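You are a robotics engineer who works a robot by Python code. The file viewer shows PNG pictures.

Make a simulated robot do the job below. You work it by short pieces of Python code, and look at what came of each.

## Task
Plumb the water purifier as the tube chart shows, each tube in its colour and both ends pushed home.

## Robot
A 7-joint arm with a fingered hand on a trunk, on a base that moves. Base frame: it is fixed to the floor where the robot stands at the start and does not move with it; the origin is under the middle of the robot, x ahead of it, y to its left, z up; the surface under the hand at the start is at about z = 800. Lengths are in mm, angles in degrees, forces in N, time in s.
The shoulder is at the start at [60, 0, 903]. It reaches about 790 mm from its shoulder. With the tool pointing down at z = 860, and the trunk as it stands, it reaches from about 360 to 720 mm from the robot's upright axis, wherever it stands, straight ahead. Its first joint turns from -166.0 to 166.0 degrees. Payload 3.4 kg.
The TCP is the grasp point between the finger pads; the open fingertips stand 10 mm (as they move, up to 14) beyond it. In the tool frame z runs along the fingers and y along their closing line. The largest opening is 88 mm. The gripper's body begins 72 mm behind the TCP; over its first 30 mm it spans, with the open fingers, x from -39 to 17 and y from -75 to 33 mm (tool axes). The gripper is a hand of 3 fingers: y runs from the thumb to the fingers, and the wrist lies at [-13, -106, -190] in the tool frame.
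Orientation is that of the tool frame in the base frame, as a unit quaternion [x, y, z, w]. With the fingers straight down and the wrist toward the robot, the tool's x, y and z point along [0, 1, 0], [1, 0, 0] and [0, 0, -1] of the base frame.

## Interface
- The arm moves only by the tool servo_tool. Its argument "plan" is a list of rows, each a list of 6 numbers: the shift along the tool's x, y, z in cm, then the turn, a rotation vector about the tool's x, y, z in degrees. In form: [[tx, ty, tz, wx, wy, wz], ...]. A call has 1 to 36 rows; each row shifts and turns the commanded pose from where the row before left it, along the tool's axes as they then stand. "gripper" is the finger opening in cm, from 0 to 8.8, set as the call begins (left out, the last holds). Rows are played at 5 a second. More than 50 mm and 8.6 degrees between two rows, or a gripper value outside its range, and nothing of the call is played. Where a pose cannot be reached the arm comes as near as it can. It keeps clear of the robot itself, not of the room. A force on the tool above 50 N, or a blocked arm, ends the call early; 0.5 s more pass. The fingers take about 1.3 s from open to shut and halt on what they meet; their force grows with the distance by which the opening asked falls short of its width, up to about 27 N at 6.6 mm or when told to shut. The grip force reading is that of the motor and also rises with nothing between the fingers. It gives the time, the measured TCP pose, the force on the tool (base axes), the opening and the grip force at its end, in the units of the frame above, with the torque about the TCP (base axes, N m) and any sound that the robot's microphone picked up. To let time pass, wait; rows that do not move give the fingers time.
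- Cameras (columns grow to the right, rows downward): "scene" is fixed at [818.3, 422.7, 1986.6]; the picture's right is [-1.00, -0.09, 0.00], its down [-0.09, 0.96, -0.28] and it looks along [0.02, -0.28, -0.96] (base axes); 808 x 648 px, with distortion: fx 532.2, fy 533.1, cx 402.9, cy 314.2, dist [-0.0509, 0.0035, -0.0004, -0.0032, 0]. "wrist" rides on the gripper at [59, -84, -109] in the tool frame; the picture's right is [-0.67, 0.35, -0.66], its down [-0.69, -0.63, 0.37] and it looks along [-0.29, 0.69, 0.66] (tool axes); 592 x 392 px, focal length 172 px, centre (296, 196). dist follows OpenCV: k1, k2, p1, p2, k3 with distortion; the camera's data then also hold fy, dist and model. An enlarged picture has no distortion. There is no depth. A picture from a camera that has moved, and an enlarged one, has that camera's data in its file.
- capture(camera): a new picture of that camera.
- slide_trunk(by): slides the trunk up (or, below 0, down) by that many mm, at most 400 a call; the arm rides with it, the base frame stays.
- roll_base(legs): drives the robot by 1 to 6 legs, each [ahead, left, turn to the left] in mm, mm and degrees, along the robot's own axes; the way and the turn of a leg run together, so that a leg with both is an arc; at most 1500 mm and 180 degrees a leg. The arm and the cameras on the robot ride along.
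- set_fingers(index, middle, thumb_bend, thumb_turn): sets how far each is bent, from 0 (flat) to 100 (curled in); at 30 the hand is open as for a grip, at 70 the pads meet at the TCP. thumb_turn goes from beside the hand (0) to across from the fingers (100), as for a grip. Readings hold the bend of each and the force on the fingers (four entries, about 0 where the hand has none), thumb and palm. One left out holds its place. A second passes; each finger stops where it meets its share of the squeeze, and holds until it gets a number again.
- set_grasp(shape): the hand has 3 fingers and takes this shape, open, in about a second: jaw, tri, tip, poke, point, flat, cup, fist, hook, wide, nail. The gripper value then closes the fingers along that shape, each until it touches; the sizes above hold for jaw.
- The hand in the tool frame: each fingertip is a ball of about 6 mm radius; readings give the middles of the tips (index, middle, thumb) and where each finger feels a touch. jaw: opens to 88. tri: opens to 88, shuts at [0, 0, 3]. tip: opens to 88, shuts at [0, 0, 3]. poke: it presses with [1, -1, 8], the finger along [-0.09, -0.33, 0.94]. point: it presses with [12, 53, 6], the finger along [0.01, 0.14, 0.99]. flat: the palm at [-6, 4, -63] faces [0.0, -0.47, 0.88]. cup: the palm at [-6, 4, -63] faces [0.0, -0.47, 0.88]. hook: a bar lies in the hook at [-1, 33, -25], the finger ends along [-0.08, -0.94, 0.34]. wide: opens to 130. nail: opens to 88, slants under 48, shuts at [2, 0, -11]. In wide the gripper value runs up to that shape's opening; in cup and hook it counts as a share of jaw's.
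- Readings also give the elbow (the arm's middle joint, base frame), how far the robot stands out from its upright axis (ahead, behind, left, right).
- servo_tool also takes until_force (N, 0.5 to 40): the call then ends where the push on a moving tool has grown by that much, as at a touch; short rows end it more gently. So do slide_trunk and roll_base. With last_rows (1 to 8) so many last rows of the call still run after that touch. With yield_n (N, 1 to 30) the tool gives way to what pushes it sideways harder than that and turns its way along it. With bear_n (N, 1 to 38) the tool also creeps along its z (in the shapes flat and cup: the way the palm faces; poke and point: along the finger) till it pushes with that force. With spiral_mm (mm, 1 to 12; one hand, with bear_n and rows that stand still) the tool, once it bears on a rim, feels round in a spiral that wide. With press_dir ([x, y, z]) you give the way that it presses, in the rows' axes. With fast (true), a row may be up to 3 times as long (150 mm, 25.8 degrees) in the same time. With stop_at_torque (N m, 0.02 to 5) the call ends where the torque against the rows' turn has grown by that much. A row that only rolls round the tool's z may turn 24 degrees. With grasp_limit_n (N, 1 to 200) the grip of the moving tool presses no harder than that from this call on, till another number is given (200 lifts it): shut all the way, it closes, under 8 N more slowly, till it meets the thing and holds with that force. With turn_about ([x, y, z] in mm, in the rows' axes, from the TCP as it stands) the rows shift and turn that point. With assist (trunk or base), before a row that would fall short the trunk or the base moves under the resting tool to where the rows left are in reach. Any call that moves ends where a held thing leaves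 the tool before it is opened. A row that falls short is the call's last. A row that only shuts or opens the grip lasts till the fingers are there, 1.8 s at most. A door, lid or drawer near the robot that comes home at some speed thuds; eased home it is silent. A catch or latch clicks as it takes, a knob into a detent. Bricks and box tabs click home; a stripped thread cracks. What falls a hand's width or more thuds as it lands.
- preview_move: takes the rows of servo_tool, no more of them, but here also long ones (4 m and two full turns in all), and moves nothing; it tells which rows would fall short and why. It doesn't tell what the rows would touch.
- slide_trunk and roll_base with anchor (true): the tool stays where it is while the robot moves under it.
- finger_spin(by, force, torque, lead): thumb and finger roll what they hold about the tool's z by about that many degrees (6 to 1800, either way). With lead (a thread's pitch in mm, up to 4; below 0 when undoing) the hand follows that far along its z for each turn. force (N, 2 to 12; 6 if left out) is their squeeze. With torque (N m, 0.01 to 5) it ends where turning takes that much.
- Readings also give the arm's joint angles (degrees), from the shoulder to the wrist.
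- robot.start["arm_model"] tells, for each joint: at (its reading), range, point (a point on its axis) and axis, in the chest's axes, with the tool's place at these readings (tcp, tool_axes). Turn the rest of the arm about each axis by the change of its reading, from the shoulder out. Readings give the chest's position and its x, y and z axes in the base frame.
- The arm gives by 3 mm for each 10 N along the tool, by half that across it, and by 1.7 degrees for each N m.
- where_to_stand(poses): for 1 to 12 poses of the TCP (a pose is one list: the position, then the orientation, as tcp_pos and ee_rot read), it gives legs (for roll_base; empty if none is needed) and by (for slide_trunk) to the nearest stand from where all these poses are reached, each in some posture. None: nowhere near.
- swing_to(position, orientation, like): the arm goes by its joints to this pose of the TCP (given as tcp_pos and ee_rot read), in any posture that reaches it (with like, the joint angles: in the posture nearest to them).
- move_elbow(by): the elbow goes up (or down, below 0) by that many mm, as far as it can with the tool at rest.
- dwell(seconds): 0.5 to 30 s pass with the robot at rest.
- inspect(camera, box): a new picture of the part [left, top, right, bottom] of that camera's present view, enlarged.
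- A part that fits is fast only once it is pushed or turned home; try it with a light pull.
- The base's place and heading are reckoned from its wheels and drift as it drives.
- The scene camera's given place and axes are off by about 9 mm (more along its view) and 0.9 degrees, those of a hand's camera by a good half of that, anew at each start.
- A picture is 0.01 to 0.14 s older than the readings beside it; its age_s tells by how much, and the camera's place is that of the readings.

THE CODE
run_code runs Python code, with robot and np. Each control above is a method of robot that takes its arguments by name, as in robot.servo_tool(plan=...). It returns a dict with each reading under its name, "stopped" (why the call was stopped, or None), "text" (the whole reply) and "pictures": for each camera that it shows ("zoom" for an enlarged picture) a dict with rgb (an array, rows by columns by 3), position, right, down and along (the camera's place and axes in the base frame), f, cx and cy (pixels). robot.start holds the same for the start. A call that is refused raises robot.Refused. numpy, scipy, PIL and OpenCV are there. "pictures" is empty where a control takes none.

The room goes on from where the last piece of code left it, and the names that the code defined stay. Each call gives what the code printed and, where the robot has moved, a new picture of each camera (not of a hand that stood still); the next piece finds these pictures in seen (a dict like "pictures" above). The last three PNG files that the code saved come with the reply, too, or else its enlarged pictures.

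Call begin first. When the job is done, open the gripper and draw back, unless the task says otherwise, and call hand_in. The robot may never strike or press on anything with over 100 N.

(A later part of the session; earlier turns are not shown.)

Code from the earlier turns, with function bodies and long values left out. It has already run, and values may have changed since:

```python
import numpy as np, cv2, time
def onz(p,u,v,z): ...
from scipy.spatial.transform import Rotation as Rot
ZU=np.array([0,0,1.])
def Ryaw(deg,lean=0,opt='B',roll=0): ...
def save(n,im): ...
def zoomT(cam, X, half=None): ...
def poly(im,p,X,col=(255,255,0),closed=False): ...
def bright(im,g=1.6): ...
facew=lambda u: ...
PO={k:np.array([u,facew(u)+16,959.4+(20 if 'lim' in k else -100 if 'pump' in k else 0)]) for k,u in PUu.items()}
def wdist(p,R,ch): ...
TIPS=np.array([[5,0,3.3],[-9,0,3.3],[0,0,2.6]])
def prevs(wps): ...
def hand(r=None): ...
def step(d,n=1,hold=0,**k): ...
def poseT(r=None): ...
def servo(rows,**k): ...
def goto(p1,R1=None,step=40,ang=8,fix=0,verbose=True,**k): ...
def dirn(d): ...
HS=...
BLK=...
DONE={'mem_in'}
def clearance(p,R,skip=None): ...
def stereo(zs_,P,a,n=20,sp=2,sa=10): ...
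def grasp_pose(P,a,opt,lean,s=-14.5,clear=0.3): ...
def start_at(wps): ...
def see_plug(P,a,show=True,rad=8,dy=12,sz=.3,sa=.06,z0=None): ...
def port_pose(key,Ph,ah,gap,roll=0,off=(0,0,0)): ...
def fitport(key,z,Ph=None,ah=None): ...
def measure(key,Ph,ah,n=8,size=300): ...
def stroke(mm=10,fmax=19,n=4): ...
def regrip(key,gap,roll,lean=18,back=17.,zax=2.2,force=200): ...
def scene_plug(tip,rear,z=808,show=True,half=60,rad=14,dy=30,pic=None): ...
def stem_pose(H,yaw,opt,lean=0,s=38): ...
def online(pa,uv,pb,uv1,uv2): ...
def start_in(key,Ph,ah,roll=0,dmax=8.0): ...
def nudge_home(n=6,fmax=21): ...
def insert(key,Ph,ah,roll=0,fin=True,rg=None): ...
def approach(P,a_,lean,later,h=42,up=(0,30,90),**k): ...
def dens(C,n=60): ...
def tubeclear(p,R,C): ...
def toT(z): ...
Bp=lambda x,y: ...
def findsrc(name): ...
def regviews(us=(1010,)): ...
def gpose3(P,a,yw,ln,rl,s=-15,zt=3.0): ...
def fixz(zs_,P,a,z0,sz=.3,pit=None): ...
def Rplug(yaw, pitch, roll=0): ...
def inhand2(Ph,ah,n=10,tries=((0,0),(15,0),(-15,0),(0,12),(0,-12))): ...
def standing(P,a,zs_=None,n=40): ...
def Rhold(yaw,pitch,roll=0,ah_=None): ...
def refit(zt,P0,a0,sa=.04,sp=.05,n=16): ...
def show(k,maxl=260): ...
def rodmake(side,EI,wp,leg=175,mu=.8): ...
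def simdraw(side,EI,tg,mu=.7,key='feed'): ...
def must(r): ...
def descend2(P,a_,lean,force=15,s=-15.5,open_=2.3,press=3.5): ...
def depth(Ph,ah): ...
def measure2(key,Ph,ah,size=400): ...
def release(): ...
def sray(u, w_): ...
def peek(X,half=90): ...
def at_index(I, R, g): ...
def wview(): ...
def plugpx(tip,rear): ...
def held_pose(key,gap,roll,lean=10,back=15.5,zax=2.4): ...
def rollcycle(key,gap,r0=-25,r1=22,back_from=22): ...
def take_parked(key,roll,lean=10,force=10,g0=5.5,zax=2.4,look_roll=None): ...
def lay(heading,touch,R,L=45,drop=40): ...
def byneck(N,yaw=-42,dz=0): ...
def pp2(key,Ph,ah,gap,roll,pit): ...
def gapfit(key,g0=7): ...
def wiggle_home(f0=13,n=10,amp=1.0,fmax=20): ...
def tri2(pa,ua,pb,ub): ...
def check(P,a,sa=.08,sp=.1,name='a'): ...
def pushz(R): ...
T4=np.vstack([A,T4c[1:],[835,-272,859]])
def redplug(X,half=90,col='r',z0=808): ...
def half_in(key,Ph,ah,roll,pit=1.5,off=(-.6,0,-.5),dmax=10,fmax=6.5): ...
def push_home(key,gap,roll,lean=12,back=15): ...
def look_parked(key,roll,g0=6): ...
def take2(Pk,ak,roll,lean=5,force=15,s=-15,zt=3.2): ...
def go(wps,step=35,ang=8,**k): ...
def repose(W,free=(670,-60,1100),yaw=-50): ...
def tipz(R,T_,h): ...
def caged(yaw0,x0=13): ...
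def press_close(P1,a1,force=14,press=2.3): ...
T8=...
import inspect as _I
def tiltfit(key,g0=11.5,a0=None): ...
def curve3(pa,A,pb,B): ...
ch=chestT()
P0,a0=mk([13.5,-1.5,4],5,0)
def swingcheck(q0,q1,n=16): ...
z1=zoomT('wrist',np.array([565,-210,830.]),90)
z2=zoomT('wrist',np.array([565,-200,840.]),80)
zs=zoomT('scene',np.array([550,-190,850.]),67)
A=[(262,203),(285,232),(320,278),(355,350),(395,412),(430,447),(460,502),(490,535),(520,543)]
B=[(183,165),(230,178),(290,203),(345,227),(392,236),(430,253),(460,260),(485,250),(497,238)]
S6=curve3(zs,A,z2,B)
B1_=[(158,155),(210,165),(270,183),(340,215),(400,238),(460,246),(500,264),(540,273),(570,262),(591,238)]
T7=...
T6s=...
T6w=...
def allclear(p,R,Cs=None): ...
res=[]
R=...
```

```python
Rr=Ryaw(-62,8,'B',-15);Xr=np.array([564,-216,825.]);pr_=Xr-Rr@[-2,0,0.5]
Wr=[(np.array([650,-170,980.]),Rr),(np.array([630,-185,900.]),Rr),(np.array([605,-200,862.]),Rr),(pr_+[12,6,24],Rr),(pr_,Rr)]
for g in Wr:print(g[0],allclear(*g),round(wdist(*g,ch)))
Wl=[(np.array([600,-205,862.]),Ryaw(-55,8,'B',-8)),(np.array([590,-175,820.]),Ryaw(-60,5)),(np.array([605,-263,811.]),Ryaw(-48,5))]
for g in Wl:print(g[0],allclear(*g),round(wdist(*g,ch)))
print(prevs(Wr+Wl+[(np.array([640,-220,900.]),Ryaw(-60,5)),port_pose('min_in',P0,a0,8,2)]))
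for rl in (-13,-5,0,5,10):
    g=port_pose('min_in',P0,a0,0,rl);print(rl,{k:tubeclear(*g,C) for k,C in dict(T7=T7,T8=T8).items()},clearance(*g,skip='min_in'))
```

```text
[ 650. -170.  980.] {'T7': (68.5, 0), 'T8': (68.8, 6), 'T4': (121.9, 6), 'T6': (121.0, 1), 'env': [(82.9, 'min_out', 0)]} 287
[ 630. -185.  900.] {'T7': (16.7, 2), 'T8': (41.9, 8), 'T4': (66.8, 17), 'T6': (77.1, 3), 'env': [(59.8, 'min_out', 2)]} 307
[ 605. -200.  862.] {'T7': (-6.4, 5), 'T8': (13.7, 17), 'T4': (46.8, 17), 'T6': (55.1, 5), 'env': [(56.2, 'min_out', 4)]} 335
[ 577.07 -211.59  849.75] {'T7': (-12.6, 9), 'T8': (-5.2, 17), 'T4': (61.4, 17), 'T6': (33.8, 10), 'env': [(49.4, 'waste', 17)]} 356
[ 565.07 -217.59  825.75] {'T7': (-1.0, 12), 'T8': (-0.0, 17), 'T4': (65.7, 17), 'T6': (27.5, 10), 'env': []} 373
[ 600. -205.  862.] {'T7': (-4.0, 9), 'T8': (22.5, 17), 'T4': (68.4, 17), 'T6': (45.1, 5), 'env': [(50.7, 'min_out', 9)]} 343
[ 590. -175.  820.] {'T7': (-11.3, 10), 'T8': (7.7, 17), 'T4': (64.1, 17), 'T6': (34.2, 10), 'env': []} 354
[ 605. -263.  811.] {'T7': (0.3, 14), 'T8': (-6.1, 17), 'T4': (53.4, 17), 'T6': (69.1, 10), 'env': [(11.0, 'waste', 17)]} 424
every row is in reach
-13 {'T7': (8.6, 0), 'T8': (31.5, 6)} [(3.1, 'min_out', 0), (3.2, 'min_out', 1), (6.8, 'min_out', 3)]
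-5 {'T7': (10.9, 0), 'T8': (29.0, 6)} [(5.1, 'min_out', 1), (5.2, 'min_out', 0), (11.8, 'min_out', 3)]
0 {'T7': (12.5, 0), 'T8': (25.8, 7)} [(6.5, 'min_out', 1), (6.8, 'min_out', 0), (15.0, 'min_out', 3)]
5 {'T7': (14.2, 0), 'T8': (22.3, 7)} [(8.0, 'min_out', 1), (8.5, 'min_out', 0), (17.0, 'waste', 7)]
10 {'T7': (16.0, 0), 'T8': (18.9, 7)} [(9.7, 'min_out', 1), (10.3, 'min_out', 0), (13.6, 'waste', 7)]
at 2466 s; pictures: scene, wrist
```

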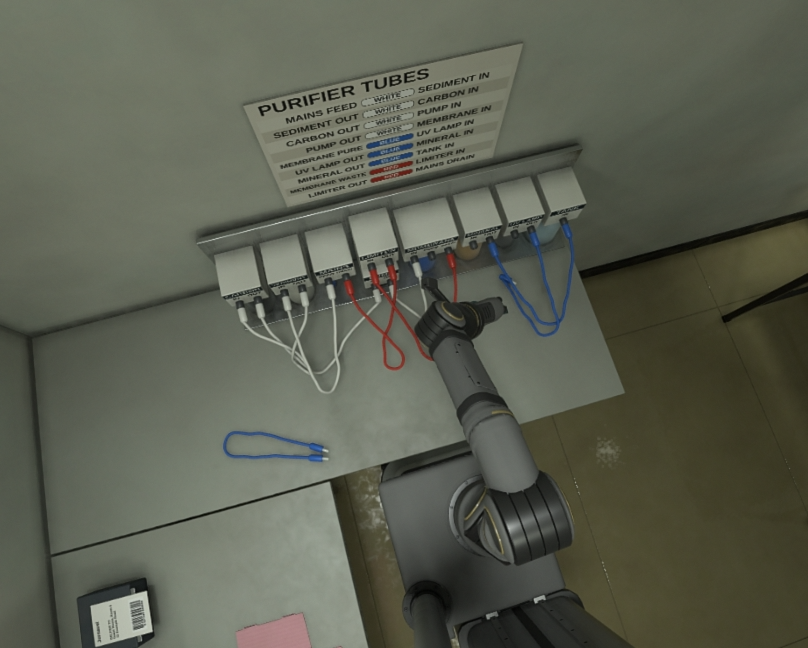

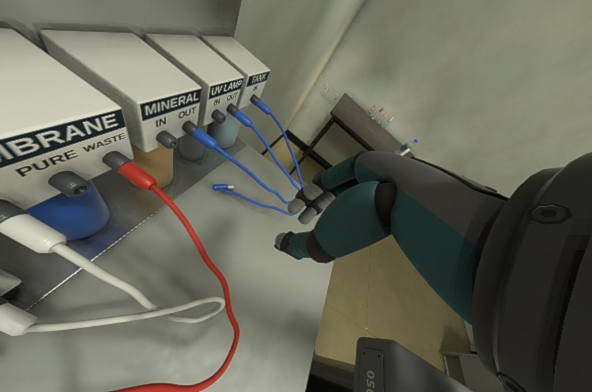

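```python
HSc=np.array([c for c,_ in HS]+[(22,-75,-131),(5,-70,-133)],float);HSr=np.array([r_ for _,r_ in HS]+[8,8],float)
def fastclear(p,R,C):
    X=p+HSc@R.T;d=np.linalg.norm(X[:,None]-C[None],axis=2).min(1)-HSr-3;i=d.argmin();return d[i],i
D7,D8,D4,D6=[dens(C) for C in (T7,T8,T4,T6s)]
def pathclear(W,Cs,n=8):
    out=[(1e9,0)]*len(Cs)
    for (pa,Ra),(pb,Rb) in zip(W[:-1],W[1:]):
        rv=Rot.from_matrix(Ra.T@Rb).as_rotvec()
        for t in np.linspace(0,1,n):
            p_=pa*(1-t)+pb*t;R_=Ra@Rot.from_rotvec(rv*t).as_matrix()
            out=[min(o,fastclear(p_,R_,C)) for o,C in zip(out,Cs)]
    return [(round(float(o[0]),1),int(o[1])) for o in out]
res=[]
for h in (-75,-60,-50,-40):
  for rl in (-30,-20,-10,0):
    for ln in (0,12,25):
        R=Ryaw(h,ln,'B',rl);p=Xr-R@[-2,0,.5]
        for d in ((40,10,40),(40,30,30),(50,0,15),(30,40,15)):
            W=[(p+[10,5,20]+np.array(d)+[10,10,90],R),(p+[10,5,20]+np.array(d),R),(p+[10,5,20],R),(p,R)]
            c=pathclear(W,(D7,D8),5);res.append((min(c[0][0]*.6,c[1][0]),h,rl,ln,d,c,(p+R@HSc[17]).round()))
res.sort(key=lambda r:-r[0])
for r in res[:10]:print(r)
```

```text
(-5.22, -50, -20, 25, (40, 10, 40), [(-8.7, 12), (35.8, 17)], array([ 670., -139.,  919.]))
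(-5.22, -50, -20, 25, (30, 40, 15), [(-8.7, 12), (35.8, 17)], array([ 670., -139.,  919.]))
(-5.34, -50, -20, 25, (50, 0, 15), [(-8.9, 9), (28.3, 17)], array([ 670., -139.,  919.]))
(-5.52, -50, -20, 25, (40, 30, 30), [(-9.2, 4), (35.8, 17)], array([ 670., -139.,  919.]))
(-5.819999999999999, -60, -10, 12, (40, 10, 40), [(-9.7, 12), (9.9, 17)], array([ 680., -193.,  935.]))
(-5.819999999999999, -60, -10, 12, (40, 30, 30), [(-9.7, 12), (9.9, 17)], array([ 680., -193.,  935.]))
(-5.819999999999999, -60, -10, 12, (30, 40, 15), [(-9.7, 12), (9.9, 17)], array([ 680., -193.,  935.]))
(-6.06, -75, -10, 12, (30, 40, 15), [(-10.1, 9), (-1.3, 17)], array([ 682., -224.,  935.]))
(-6.06, -60, -10, 25, (40, 30, 30), [(-10.1, 12), (33.5, 17)], array([ 666., -167.,  940.]))
(-6.06, -60, -10, 25, (50, 0, 15), [(-10.1, 12), (29.7, 17)], array([ 666., -167.,  940.]))
at 2466 s; pictures: none, as the robot has not moved
```

```python
res=[]
for w_ in (-216,-195,-180):
 X=np.array([np.interp(-w_,-T6w[:,1],T6w[:,0]),w_,np.interp(-w_,-T6w[:,1],T6w[:,2])])
 for h in (-70,-60,-50,-40):
  for rl in (-20,-10,0):
    for ln in (0,7):
        R=Ryaw(h,ln,'B',rl);p=X-R@[-2,0,.5]
        for d in ((40,10,40),(30,40,15),(20,25,40)):
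            W=[(p+[8,5,18]+np.array(d)+[10,10,90],R),(p+[8,5,18]+np.array(d),R),(p+[8,5,18],R),(p,R)]
            c=pathclear(W,(D7,D8),5);res.append((round(min(c[0][0]*.4,c[1][0]),1),w_,h,rl,ln,d,c,(p+R@HSc[17]).round()))
res.sort(key=lambda r:-r[0])
for r in res[:14]:print(r)
```

```text
(-1.3, -180, -70, 0, 7, (20, 25, 40), [(-3.3, 3), (30.8, 17)], array([ 665., -195.,  958.]))
(-1.5, -180, -60, 0, 7, (20, 25, 40), [(-3.8, 2), (36.1, 17)], array([ 666., -177.,  958.]))
(-1.8, -180, -70, 0, 0, (20, 25, 40), [(-4.6, 11), (19.8, 17)], array([ 670., -209.,  951.]))
(-2.2, -180, -70, 0, 7, (30, 40, 15), [(-5.6, 3), (30.8, 17)], array([ 665., -195.,  958.]))
(-2.2, -180, -60, 0, 7, (30, 40, 15), [(-5.5, 4), (36.1, 17)], array([ 666., -177.,  958.]))
(-2.4, -195, -40, -10, 7, (20, 25, 40), [(-6.1, 9), (37.5, 17)], array([ 673., -142.,  936.]))
(-2.4, -180, -70, 0, 0, (30, 40, 15), [(-6.1, 3), (19.8, 17)], array([ 670., -209.,  951.]))
(-2.5, -180, -50, -10, 7, (20, 25, 40), [(-6.2, 2), (32.2, 17)], array([ 680., -146.,  940.]))
(-2.6, -180, -60, -10, 7, (20, 25, 40), [(-6.6, 9), (19.0, 17)], array([ 684., -167.,  940.]))
(-2.6, -180, -60, 0, 0, (20, 25, 40), [(-6.5, 2), (22.5, 17)], array([ 674., -190.,  951.]))
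(-2.6, -180, -40, -10, 7, (20, 25, 40), [(-6.4, 2), (47.5, 17)], array([ 672., -127.,  940.]))
(-2.7, -180, -60, -10, 7, (30, 40, 15), [(-6.7, 4), (19.0, 17)], array([ 684., -167.,  940.]))
(-2.7, -180, -60, 0, 7, (40, 10, 40), [(-6.7, 2), (36.1, 17)], array([ 666., -177.,  958.]))
(-2.8, -195, -50, -10, 7, (20, 25, 40), [(-6.9, 9), (22.3, 17)], array([ 681., -161.,  936.]))
at 2466 s; pictures: none, as the robot has not moved
```

```python
extra=[((22,-75,-131),8),((5,-70,-133),8),((3,-4,-82),16),((-22,-4,-82),16),((0,0,-28),14),((-4,-3,-54),20),((-11,-30,-105),24)]
HSc=np.array([c for c,_ in HS+extra],float);HSr=np.array([r_ for _,r_ in HS+extra],float)
res=[]
for w_ in (-216,-195):
 X=np.array([np.interp(-w_,-T6w[:,1],T6w[:,0]),w_,np.interp(-w_,-T6w[:,1],T6w[:,2])])
 for h in (-70,-60,-50,-40):
  for rl in (-25,-15,-5):
    for ln in (0,7):
        R=Ryaw(h,ln,'B',rl);p=X-R@[-2,0,.5]
        for d in ((40,10,40),(30,40,15),(20,25,40)):
            W=[(p+[8,5,18]+np.array(d)+[10,10,90],R),(p+[8,5,18]+np.array(d),R),(p+[8,5,18],R),(p,R)]
            c=pathclear(W,(D7,D8),5);res.append((round(min(c[0][0]*.4,c[1][0]),1),w_,h,rl,ln,d,c,(p+R@HSc[17]).round(),pathclear(W[-1:]*2,(D7,D8),1)))
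res.sort(key=lambda r:-r[0])
for r in res[:14]:print(r)
```

```text
(-4.7, -216, -40, -25, 0, (40, 10, 40), [(-11.8, 22), (-3.3, 17)], array([ 698., -156.,  892.]), [(-10.6, 22), (6.7, 17)])
(-4.7, -216, -40, -25, 0, (30, 40, 15), [(-11.8, 22), (-2.5, 17)], array([ 698., -156.,  892.]), [(-10.6, 22), (6.7, 17)])
(-4.7, -216, -40, -25, 0, (20, 25, 40), [(-11.8, 22), (-2.5, 17)], array([ 698., -156.,  892.]), [(-10.6, 22), (6.7, 17)])
(-4.8, -195, -50, -25, 7, (40, 10, 40), [(-12.1, 10), (4.0, 17)], array([ 699., -146.,  904.]), [(-12.1, 10), (4.8, 17)])
(-4.8, -195, -50, -25, 7, (30, 40, 15), [(-12.1, 10), (4.0, 17)], array([ 699., -146.,  904.]), [(-12.1, 10), (4.8, 17)])
(-4.8, -195, -50, -25, 7, (20, 25, 40), [(-12.1, 10), (4.0, 17)], array([ 699., -146.,  904.]), [(-12.1, 10), (4.8, 17)])
(-4.8, -195, -50, -15, 7, (40, 10, 40), [(-12.1, 9), (15.8, 17)], array([ 688., -156.,  926.]), [(-10.5, 21), (15.8, 17)])
(-4.8, -195, -50, -15, 7, (30, 40, 15), [(-12.1, 9), (15.8, 17)], array([ 688., -156.,  926.]), [(-10.5, 21), (15.8, 17)])
(-4.8, -195, -50, -15, 7, (20, 25, 40), [(-12.1, 9), (15.8, 17)], array([ 688., -156.,  926.]), [(-10.5, 21), (15.8, 17)])
(-4.8, -195, -40, -25, 0, (40, 10, 40), [(-12.0, 10), (7.6, 17)], array([ 698., -135.,  898.]), [(-12.0, 10), (9.0, 17)])
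(-4.8, -195, -40, -25, 0, (30, 40, 15), [(-12.0, 10), (7.6, 17)], array([ 698., -135.,  898.]), [(-12.0, 10), (9.0, 17)])
(-4.8, -195, -40, -25, 0, (20, 25, 40), [(-12.0, 10), (7.6, 17)], array([ 698., -135.,  898.]), [(-12.0, 10), (9.0, 17)])
(-4.9, -216, -50, -5, 7, (40, 10, 40), [(-12.2, 11), (19.3, 17)], array([ 673., -189.,  940.]), [(-12.1, 12), (19.6, 17)])
(-4.9, -216, -50, -5, 7, (30, 40, 15), [(-12.2, 11), (19.3, 17)], array([ 673., -189.,  940.]), [(-12.1, 12), (19.6, 17)])
at 2466 s; pictures: none, as the robot has not moved
```

```python
Rr=Ryaw(-56,7,'B',-14);Xr=np.array([564,-206,827.5]);pr_=Xr-Rr@[-2,0,0.5]
Wr=[(np.array([655,-160,985.]),Rr),(np.array([628,-175,895.]),Rr),(np.array([605,-190,860.]),Rr),(pr_+[10,4,21],Rr)]
print(pathclear(Wr+[(pr_,Rr)],(D7,D8,D4,D6)))
go(Wr[:2],gripper=2.4);go(Wr[2:],step=8,until_force=5);hand()
z3=zoomT('wrist',Xr+[0,-15,0],70);im=bright(z3['rgb'],1.3).copy();poly(im,z3,T6w,(0,255,0));save('a',im)
```

```text
[(-17.6, 22), (3.1, 17), (54.8, 17), (22.1, 10)]
w 24.2 ff 0.1 [0.1, 0.0, 0.0, 0.1, 0.0, 0.1] tips [[5.6, 18.7, 3.4], [-9.2, 17.0, 3.5], [0.8, -18.8, 2.5]] touch None F [ 0.04 -0.45  0.1 ] stop None []
at 2472 s; pictures: scene, wrist, a.png
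```

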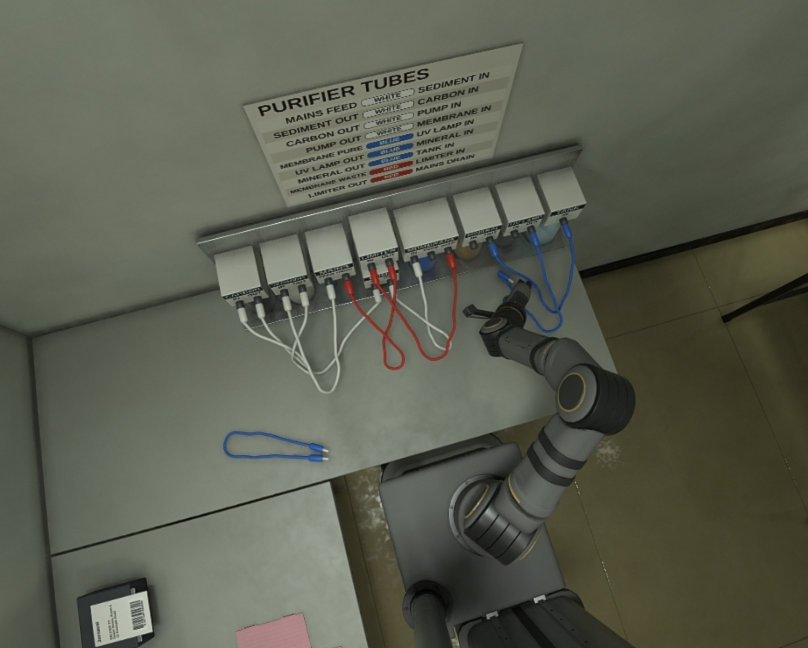

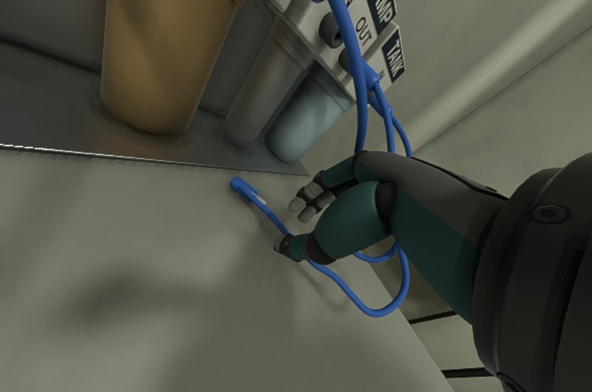

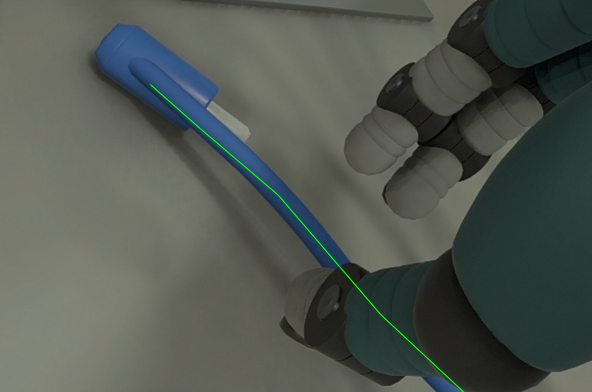

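```python
go([(pr_+[2,1,8],Rr),(pr_-[0,0,1],Rr)],step=5,until_force=4);goto(pr_-[0,0,1],Rr)
z4=zoomT('wrist',Xr+[0,-15,0],60);im=bright(z4['rgb'],1.3).copy();poly(im,z4,T6w,(0,255,0));save('a',im)
r=servo([[0]*6]*4,gripper=0,grasp_limit_n=10);hand()
save('b',peek(Xr+[0,-15,0],60))
```

```text
goto [ 565.39 -207.51  827.24] err [ 0.17 -0.02  0.02] 0.4 deg stop None F [0.48 1.21 0.5 ] q [54.8, 51.5, 34.2, 117.1, 39.2, -48.5, -31.3] elb [ 620.   72. 1238.]
w 0.0 ff 10.1 [0.0, 0.1, 0.0, 0.0, 0.1, 0.0] tips [[4.9, 0.3, 2.8], [-8.5, 5.1, 6.2], [-0.4, -4.4, 3.8]] touch None F [ 0.08 -0.35 -0.3 ] stop None []
at 2477 s; pictures: scene, wrist, a.png, b.png
```

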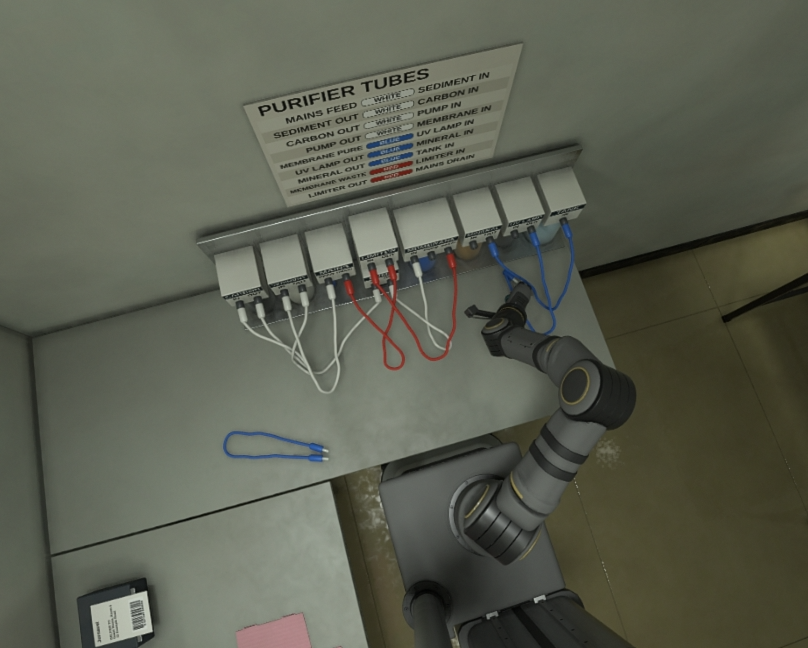

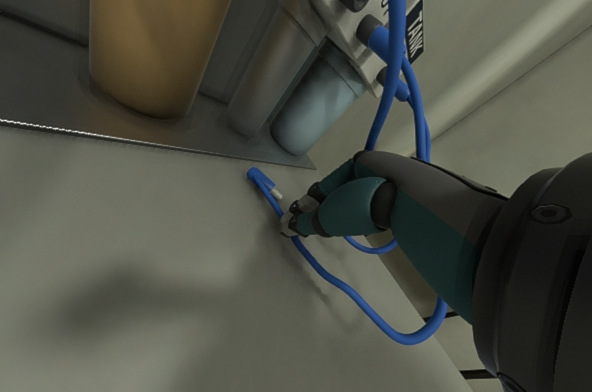

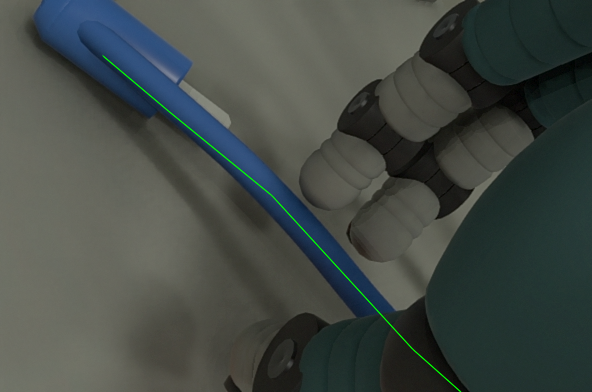

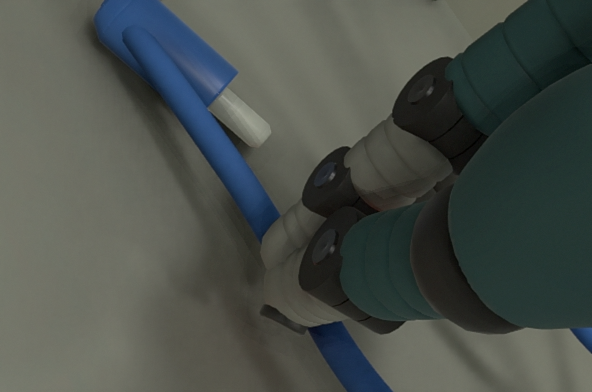

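```python
r=step([6,0,10],3,1);hand()
z4=zoomT('wrist',Xr+[0,-15,0],60);im=bright(z4['rgb'],1.3).copy();poly(im,z4,T6w,(0,255,0));save('a',im)
```

```text
w 0.0 ff 10.4 [0.0, 0.0, 0.1, 0.0, 0.0, 0.0] tips [[5.2, 1.6, 3.5], [-8.5, 5.1, 6.2], [0.4, -4.7, 2.5]] touch None F [-0.22 -0.02 -0.7 ] stop None []
at 2478 s; pictures: scene, wrist, a.png
```

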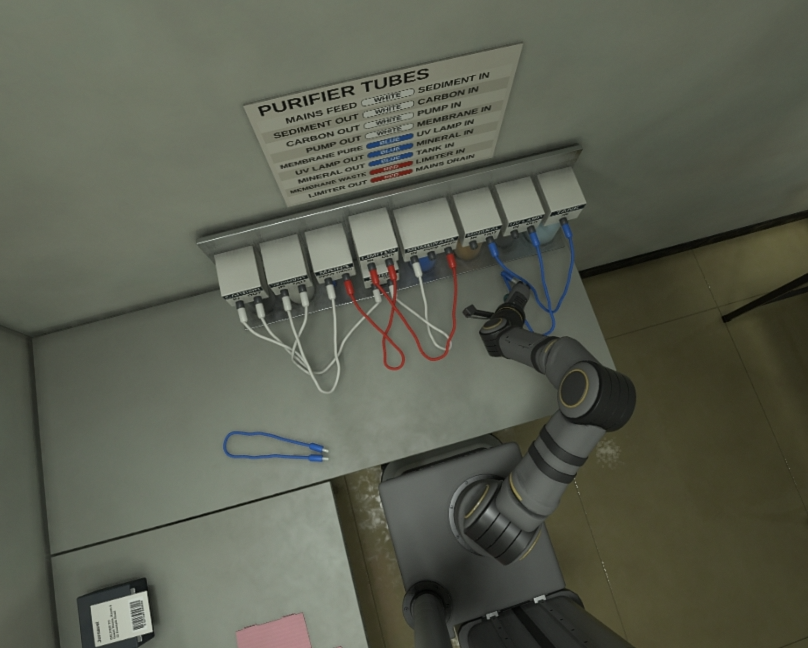

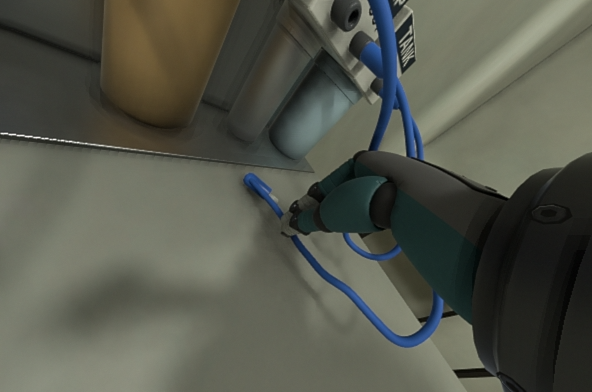

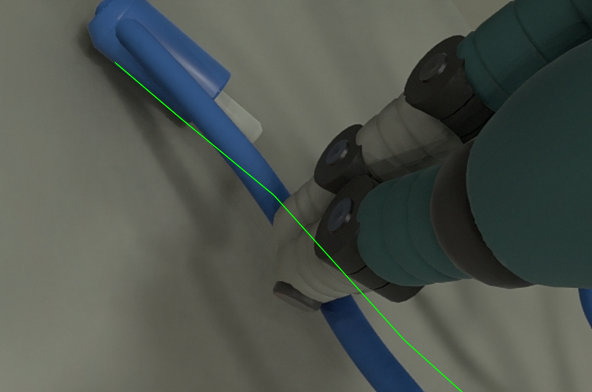

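```python
p,R=poseT();go([(np.array([585,-205,852.]),R),(np.array([598,-200,872.]),R)],step=6);servo([[0]*6]*4);hand()
p,R=poseT();z5=zoomT('wrist',p+[0,-35,-15],70);save('a',bright(z5['rgb'],1.3))
zs=zoomT('scene',np.array([590,-220,850.]),50);save('b',bright(zs['rgb'],1.4))
```

```text
w 0.0 ff 9.8 [0.0, 0.0, 0.1, 0.0, 0.0, 0.0] tips [[5.2, 1.6, 3.5], [-8.5, 5.1, 6.2], [0.4, -4.7, 2.5]] touch None F [-0.87  0.24 -1.2 ] stop None []
at 2481 s; pictures: scene, wrist, a.png, b.png
```

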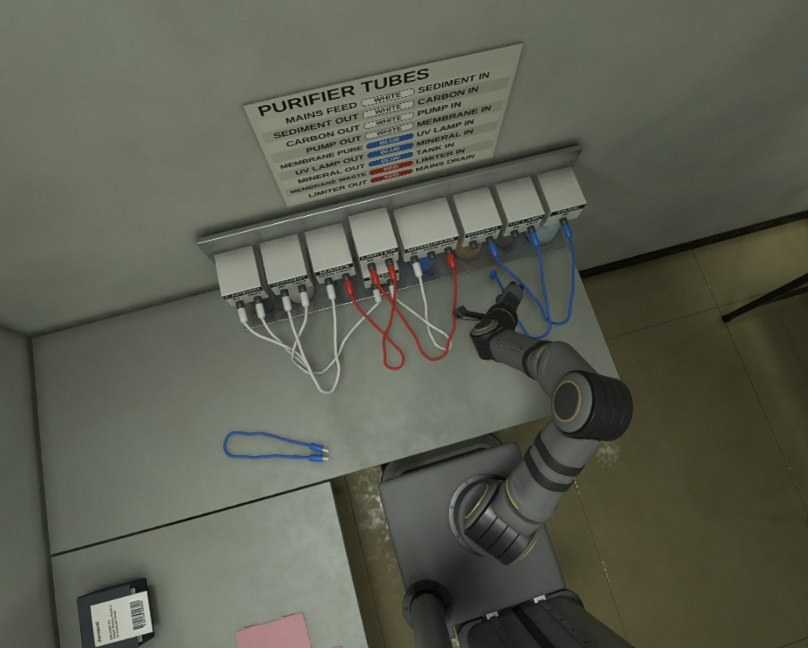

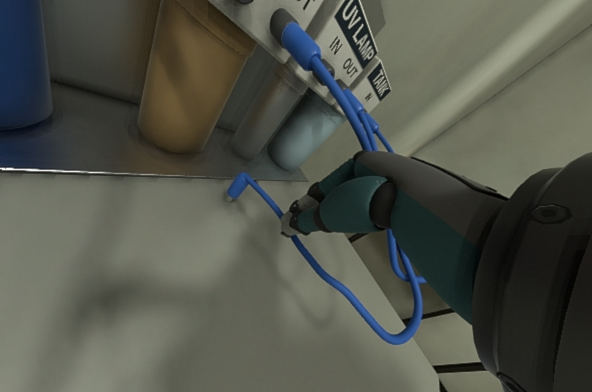

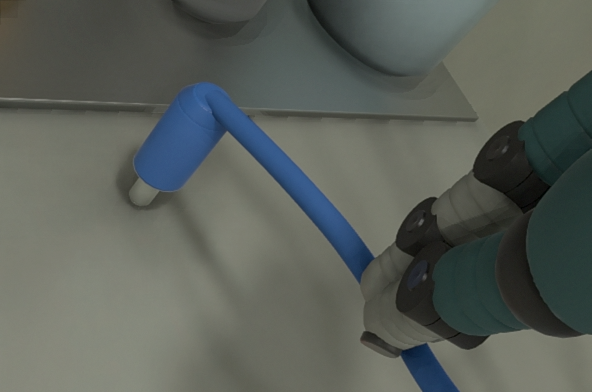

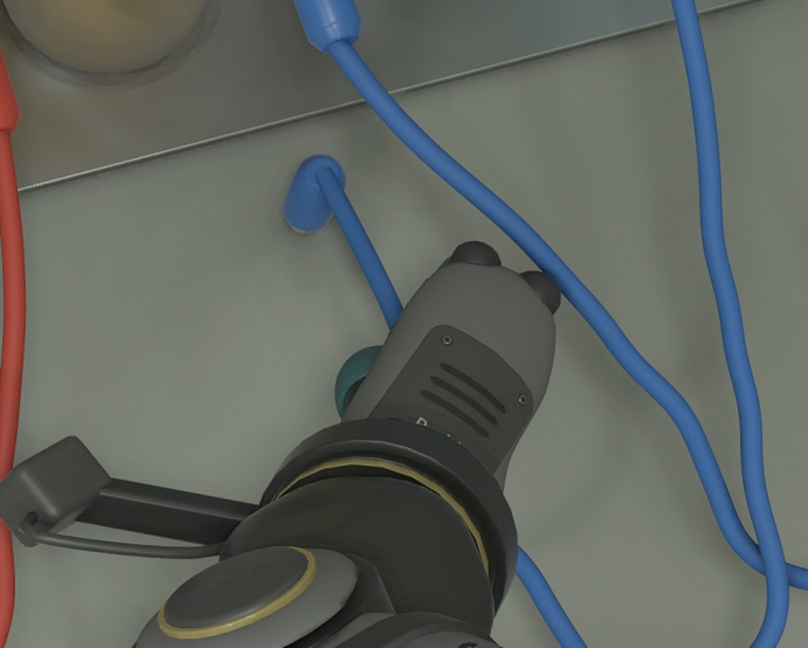

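```python
print(tri2(zs,(323,172),z5,(205,94)),onz(z5,142,200,803),poseT()[0])
p,R=poseT();go([(p+[14,-14,14],R)],step=6);servo([[0]*6]*8)
p,R=poseT();z5=zoomT('wrist',p+[0,-45,-25],70);save('a',bright(z5['rgb'],1.3))
zs=zoomT('scene',np.array([600,-240,850.]),50);save('b',bright(zs['rgb'],1.4));print(p)
```

```text
(array([ 594.32, -273.69,  843.6 ]), np.float64(2.086275339896835)) [ 594.45 -270.8   803.  ] [ 598.58 -199.65  871.59]
[ 612.69 -213.71  885.69]
at 2484 s; pictures: scene, wrist, a.png, b.png
```

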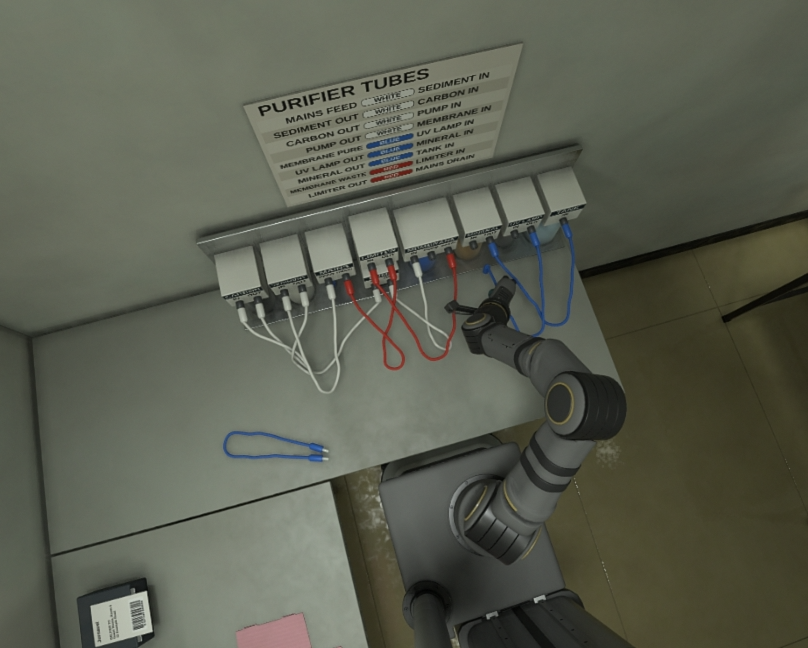

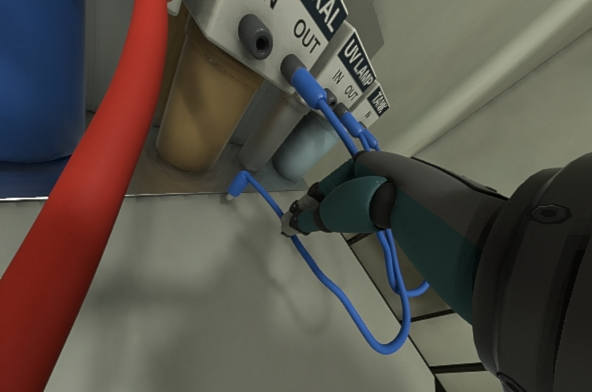

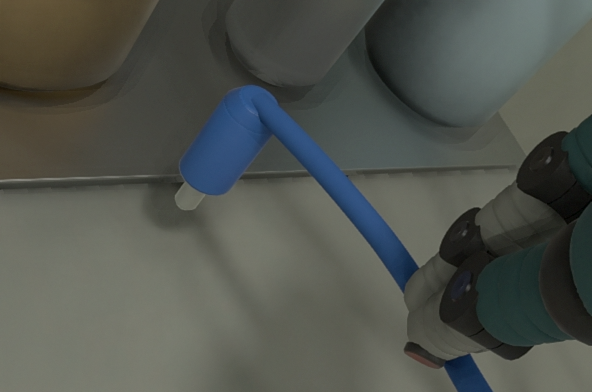

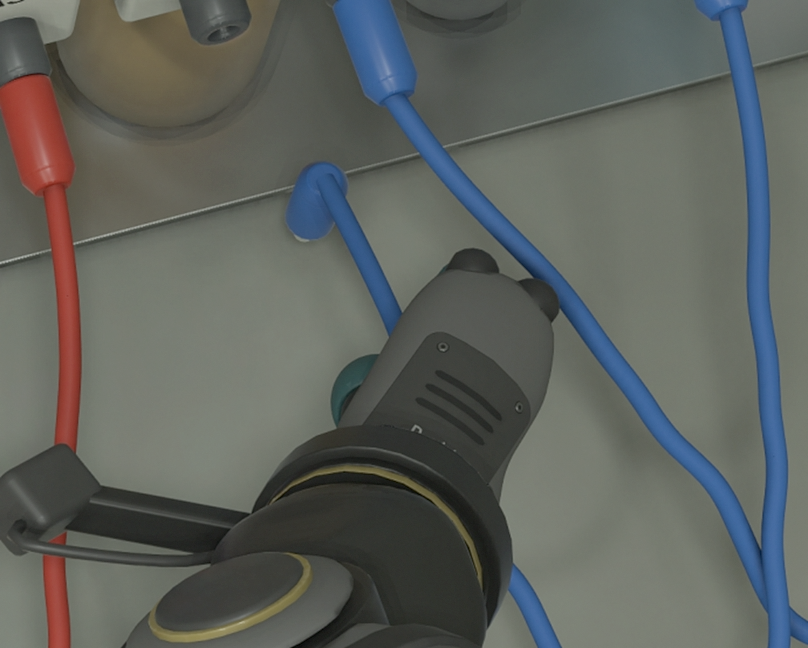

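```python
p,R=poseT();offp=np.array([-4,-74,-28.]);T_=np.array([626,-289,803.5]);D=dirn(127)
Wd=[(T_+[0,0,49]-offp,R)]
go(Wd,step=5);servo([[0]*6]*8)
Wd=[(T_+41.5*(np.sin(np.radians(f))*D+np.cos(np.radians(f))*ZU)-offp-[0,0,1.5],R) for f in (0,15,30,45,58,70,78,84)]
go(Wd,step=6);servo([[0]*6]*3);hand()
p,R=poseT();z5=zoomT('wrist',np.array([605,-255,810.]),70);save('a',bright(z5['rgb'],1.3))
zs=zoomT('scene',np.array([600,-240,830.]),50);save('b',bright(zs['rgb'],1.4));print(p)
```

```text
w 0.0 ff 10.1 [0.1, 0.0, 0.1, 0.0, 0.0, 0.0] tips [[5.2, 1.6, 3.5], [-8.5, 5.1, 6.2], [-0.3, -3.4, 3.4]] touch None F [ 0.17 -1.47 -0.4 ] stop None []
[ 604.25 -181.97  834.63]
at 2491 s; pictures: scene, wrist, a.png, b.png
```

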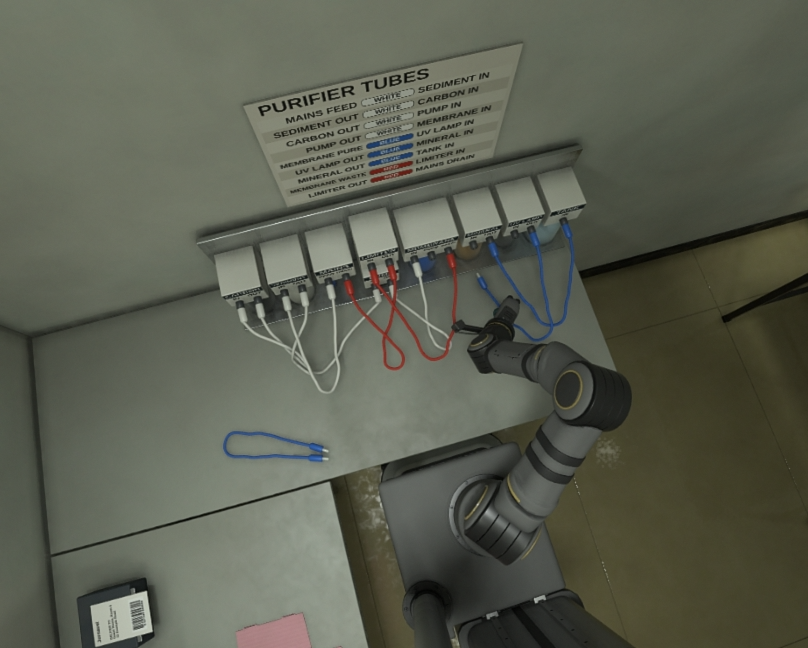

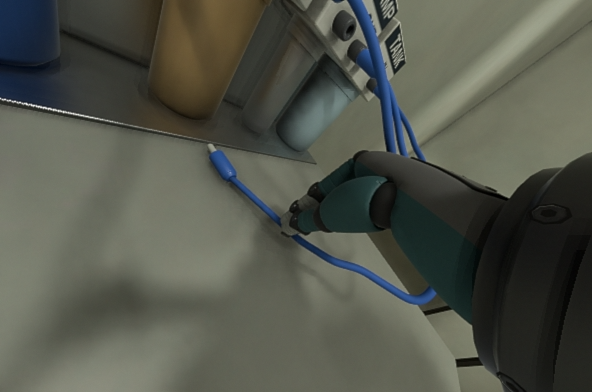

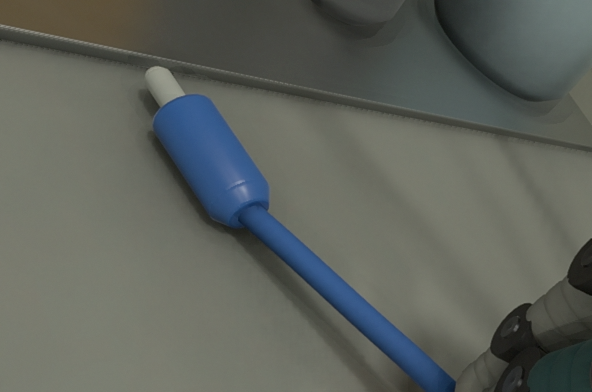

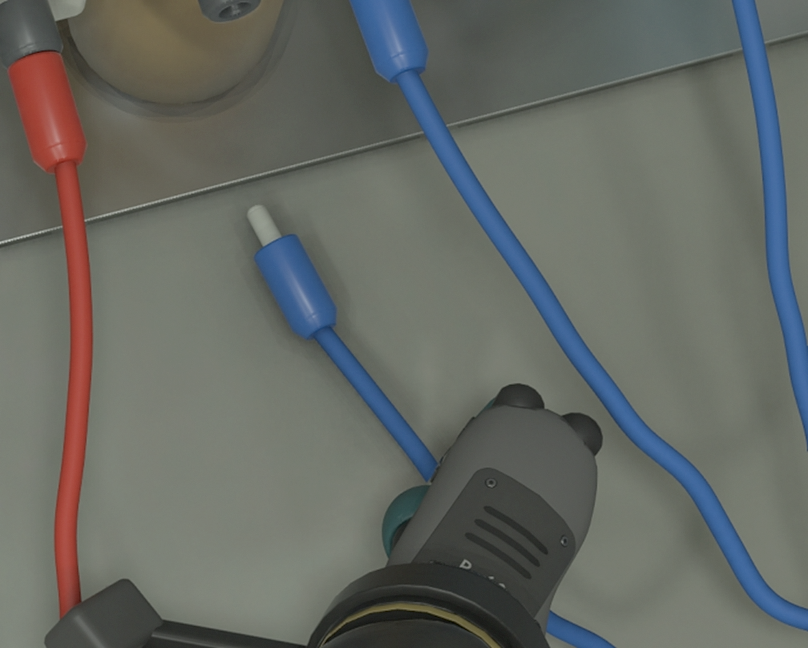

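```python
Pq,aq=plugpx((211,146),(233,179));Pq,aq,zz=see_plug(Pq,aq,z0=808)
p,R=poseT();go([(p+[-28,-3,0],R)],step=5);servo([[0]*6]*3)
Pq,aq,zz=see_plug(Pq+[-24,-3,0],aq,rad=14,dy=35,z0=808);print('pivot',Pq-aq*30,poseT()[0])
```

```text
plug [ 622.3  -280.58  807.4 ] yaw -81.6 pitch 0.2 score 0.82/134 moved [ 0.7  -0.61 -0.6 ]
plug [ 592.89 -284.03  807.97] yaw -77.6 pitch 0.4 score 0.84/134 moved [-5.42 -0.45  0.57]
pivot [ 586.44 -254.73  807.78] [ 576.89 -184.87  834.79]
at 2494 s; pictures: scene, wrist, look.png
```

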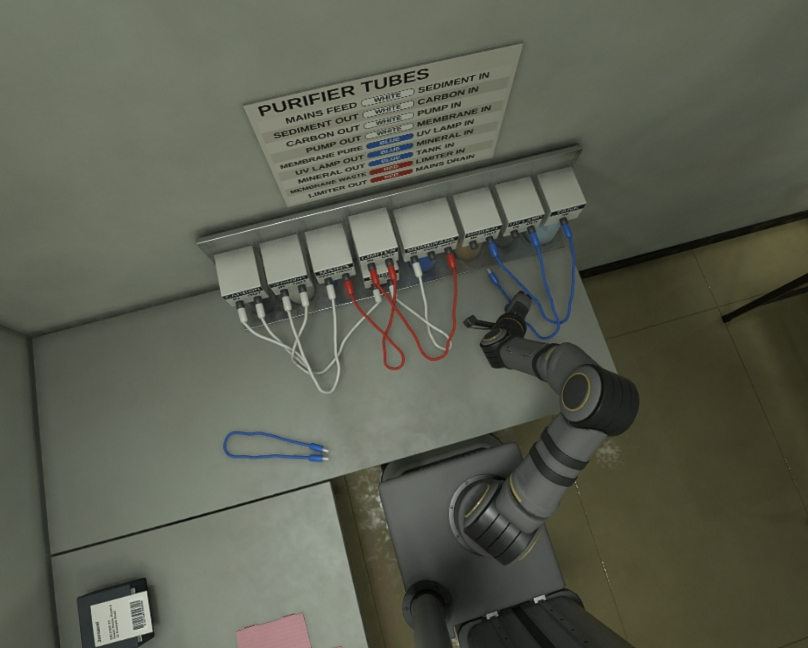

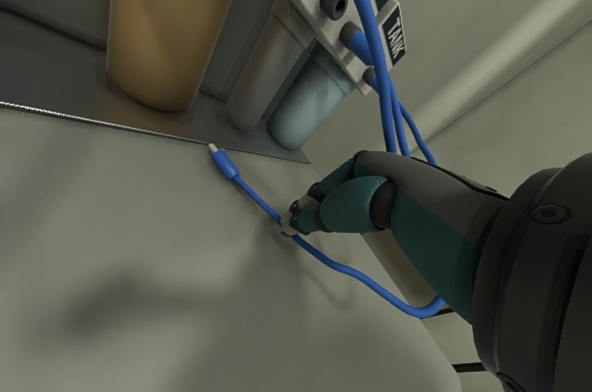

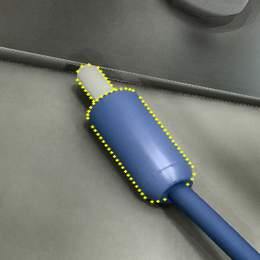

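```python
p,R=poseT();go([(p+[-5,0,-2],R)],step=5);servo([[0]*6]*6,gripper=3.0);hand()
Pq,aq,zz=see_plug(Pq+[-10,-3,0],aq,rad=18,dy=35,z0=808);print('pivot',Pq-aq*30,poseT()[0])
```

```text
w 29.5 ff 0.0 [0.0, 0.1, 0.1, 0.0, 0.0, 0.0] tips [[4.1, 20.7, 4.5], [-9.6, 21.2, 3.6], [0.2, -22.1, 2.4]] touch None F [ 0.61  0.19 -0.3 ] stop None []
plug [ 577.59 -291.29  808.09] yaw -74.4 pitch 0.2 score 0.84/136 moved [-5.3  -4.26  0.12]
pivot [ 569.5  -262.4   807.97] [ 571.86 -185.1   832.3 ]
at 2497 s; pictures: scene, wrist, look.png
```

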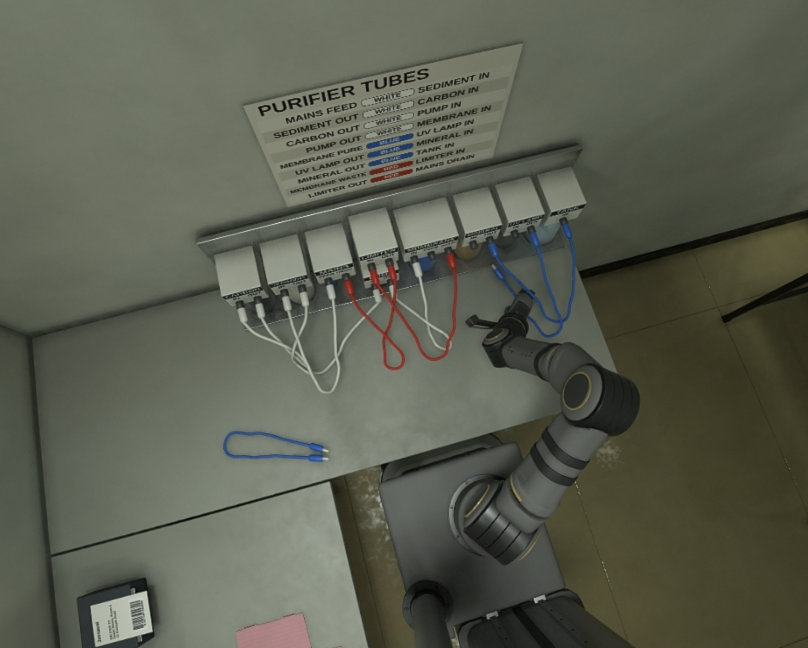

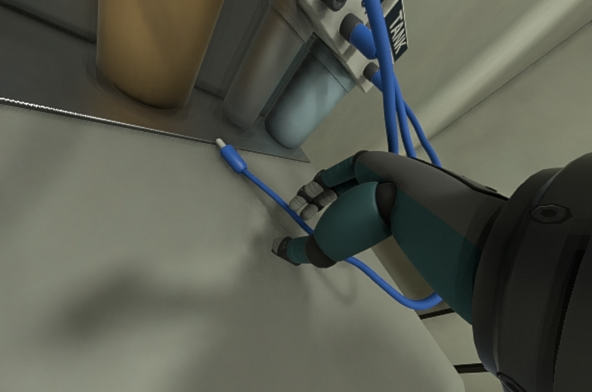

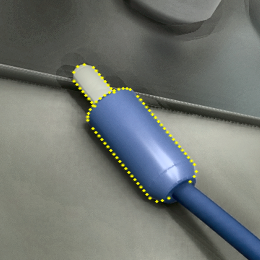

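```python
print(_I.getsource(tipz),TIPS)
def envclear(p,R):
    global HS
    old=HS;HS=old+extra
    try:return [c for c in clearance(p,R) if c[1]!='table']
    finally:HS=old
def rigid(p,R):
    out=[]
    for i,(c,rad) in enumerate(zip(HSc,HSr)):
        X=p+R@c;wf=X[1]-facew(X[0]);ds=[]
        for u0,u1,z0,z1 in BLK:ds.append((np.linalg.norm([max(u0-X[0],0,X[0]-u1),max(wf,0),max(z0-X[2],0,X[2]-z1)]),'block%d'%u0))
        if 390<X[0]<1190 and X[2]<950:ds.append((wf+15,'cans'))
        for k,Q in PO.items():
            L=16+(33 if k in DONE else 0);ds.append((np.hypot(max(np.hypot(X[0]-Q[0],X[2]-Q[2])-8,0),max(wf-L,0)),k))
        d,n=min(ds);out.append((round(float(d-rad),1),n,i))
    return sorted(out)[:2]
for h in (-65,-58,-50):
  for u_ in (590,598,606):
    g=grasp_pose(np.array([u_,-270,808.])+dirn(h)*15,dirn(h),'B',5,-15.5);print(h,u_,g[0].round(),pathclear([g,g],(D7,D8),1),rigid(*g),(g[0]+g[1]@HSc[17]).round())
```

```text
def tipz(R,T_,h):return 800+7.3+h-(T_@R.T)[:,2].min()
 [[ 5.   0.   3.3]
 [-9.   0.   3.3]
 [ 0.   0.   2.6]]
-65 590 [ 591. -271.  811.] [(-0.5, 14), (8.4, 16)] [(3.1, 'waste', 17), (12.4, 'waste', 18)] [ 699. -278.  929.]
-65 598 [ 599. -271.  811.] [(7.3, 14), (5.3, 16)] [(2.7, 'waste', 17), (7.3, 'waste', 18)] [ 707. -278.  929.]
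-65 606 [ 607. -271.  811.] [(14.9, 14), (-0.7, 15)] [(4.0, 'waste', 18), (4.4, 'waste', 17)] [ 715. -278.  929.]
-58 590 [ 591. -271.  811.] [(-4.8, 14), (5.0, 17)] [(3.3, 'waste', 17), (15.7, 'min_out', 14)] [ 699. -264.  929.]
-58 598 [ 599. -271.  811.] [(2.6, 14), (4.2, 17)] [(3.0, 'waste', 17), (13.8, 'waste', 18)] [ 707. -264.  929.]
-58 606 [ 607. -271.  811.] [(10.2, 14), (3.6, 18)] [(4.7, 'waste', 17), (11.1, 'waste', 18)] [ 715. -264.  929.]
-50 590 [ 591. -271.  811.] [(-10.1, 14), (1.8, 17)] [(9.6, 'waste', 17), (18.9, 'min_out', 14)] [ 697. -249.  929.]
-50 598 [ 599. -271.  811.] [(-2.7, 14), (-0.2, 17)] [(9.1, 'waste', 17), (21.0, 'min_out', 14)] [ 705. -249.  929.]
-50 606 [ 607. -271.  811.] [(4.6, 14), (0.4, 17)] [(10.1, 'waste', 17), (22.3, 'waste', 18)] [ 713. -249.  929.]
at 2497 s; pictures: none, as the robot has not moved
```

```python
def cagepose(u,w,h,rl,ht,ln=5,op=21):
    R=Ryaw(h,ln,'B',rl);T_=TIPS.copy();T_[:-1,1]=op;T_[-1,1]=-op
    return np.array([u,w,tipz(R,T_,ht)]),R
Wk=[cagepose(574,-212,-55,-6,10),cagepose(578,-240,-54,-4,4)]
Wk2=[cagepose(582,-258,-53,-3,2),cagepose(586,-273,-53,-3,2),cagepose(600,-270,-53,-3,2)]
p,R=poseT()
for g in Wk+Wk2:print(g[0].round(),pathclear([g,g],(D7,D8),1),rigid(*g),(g[0]+g[1]@HSc[17]).round())
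print(pathclear([(p,R)]+Wk+Wk2,(D7,D8),8))
go(Wk,step=8,until_force=4);hand()
Pq,aq,zz=see_plug(Pq,aq,rad=14,dy=30,z0=808);print('pivot',Pq-aq*30,poseT()[0])
```

```text
[ 574. -212.  822.] [(-9.0, 22), (2.7, 17)] [(55.6, 'waste', 17), (68.5, 'min_out', 21)] [ 688. -195.  933.]
[ 578. -240.  815.] [(-11.9, 25), (1.5, 17)] [(30.7, 'waste', 17), (48.0, 'min_out', 14)] [ 689. -223.  930.]
[ 582. -258.  813.] [(-7.6, 14), (3.3, 17)] [(16.6, 'waste', 17), (29.9, 'min_out', 14)] [ 691. -241.  929.]
[ 586. -273.  813.] [(-11.0, 14), (4.0, 17)] [(6.5, 'waste', 17), (16.1, 'min_out', 14)] [ 695. -256.  929.]
[ 600. -270.  813.] [(3.0, 14), (0.5, 17)] [(7.1, 'waste', 17), (21.0, 'waste', 18)] [ 709. -253.  929.]
[(-17.1, 22), (0.5, 17)]
w 29.5 ff 0.1 [0.0, 0.0, 0.0, 0.0, 0.0, 0.0] tips [[4.1, 20.7, 4.5], [-9.6, 21.2, 3.6], [0.2, -22.1, 2.4]] touch None F [ 0.65 -0.26  0.2 ] stop None []
plug [ 581.92 -303.16  807.92] yaw -78.8 pitch 0.2 score 0.79/139 moved [  4.33 -11.88  -0.17]
pivot [ 576.07 -273.74  807.84] [ 577.49 -241.34  815.12]
at 2500 s; pictures: scene, wrist, look.png
```

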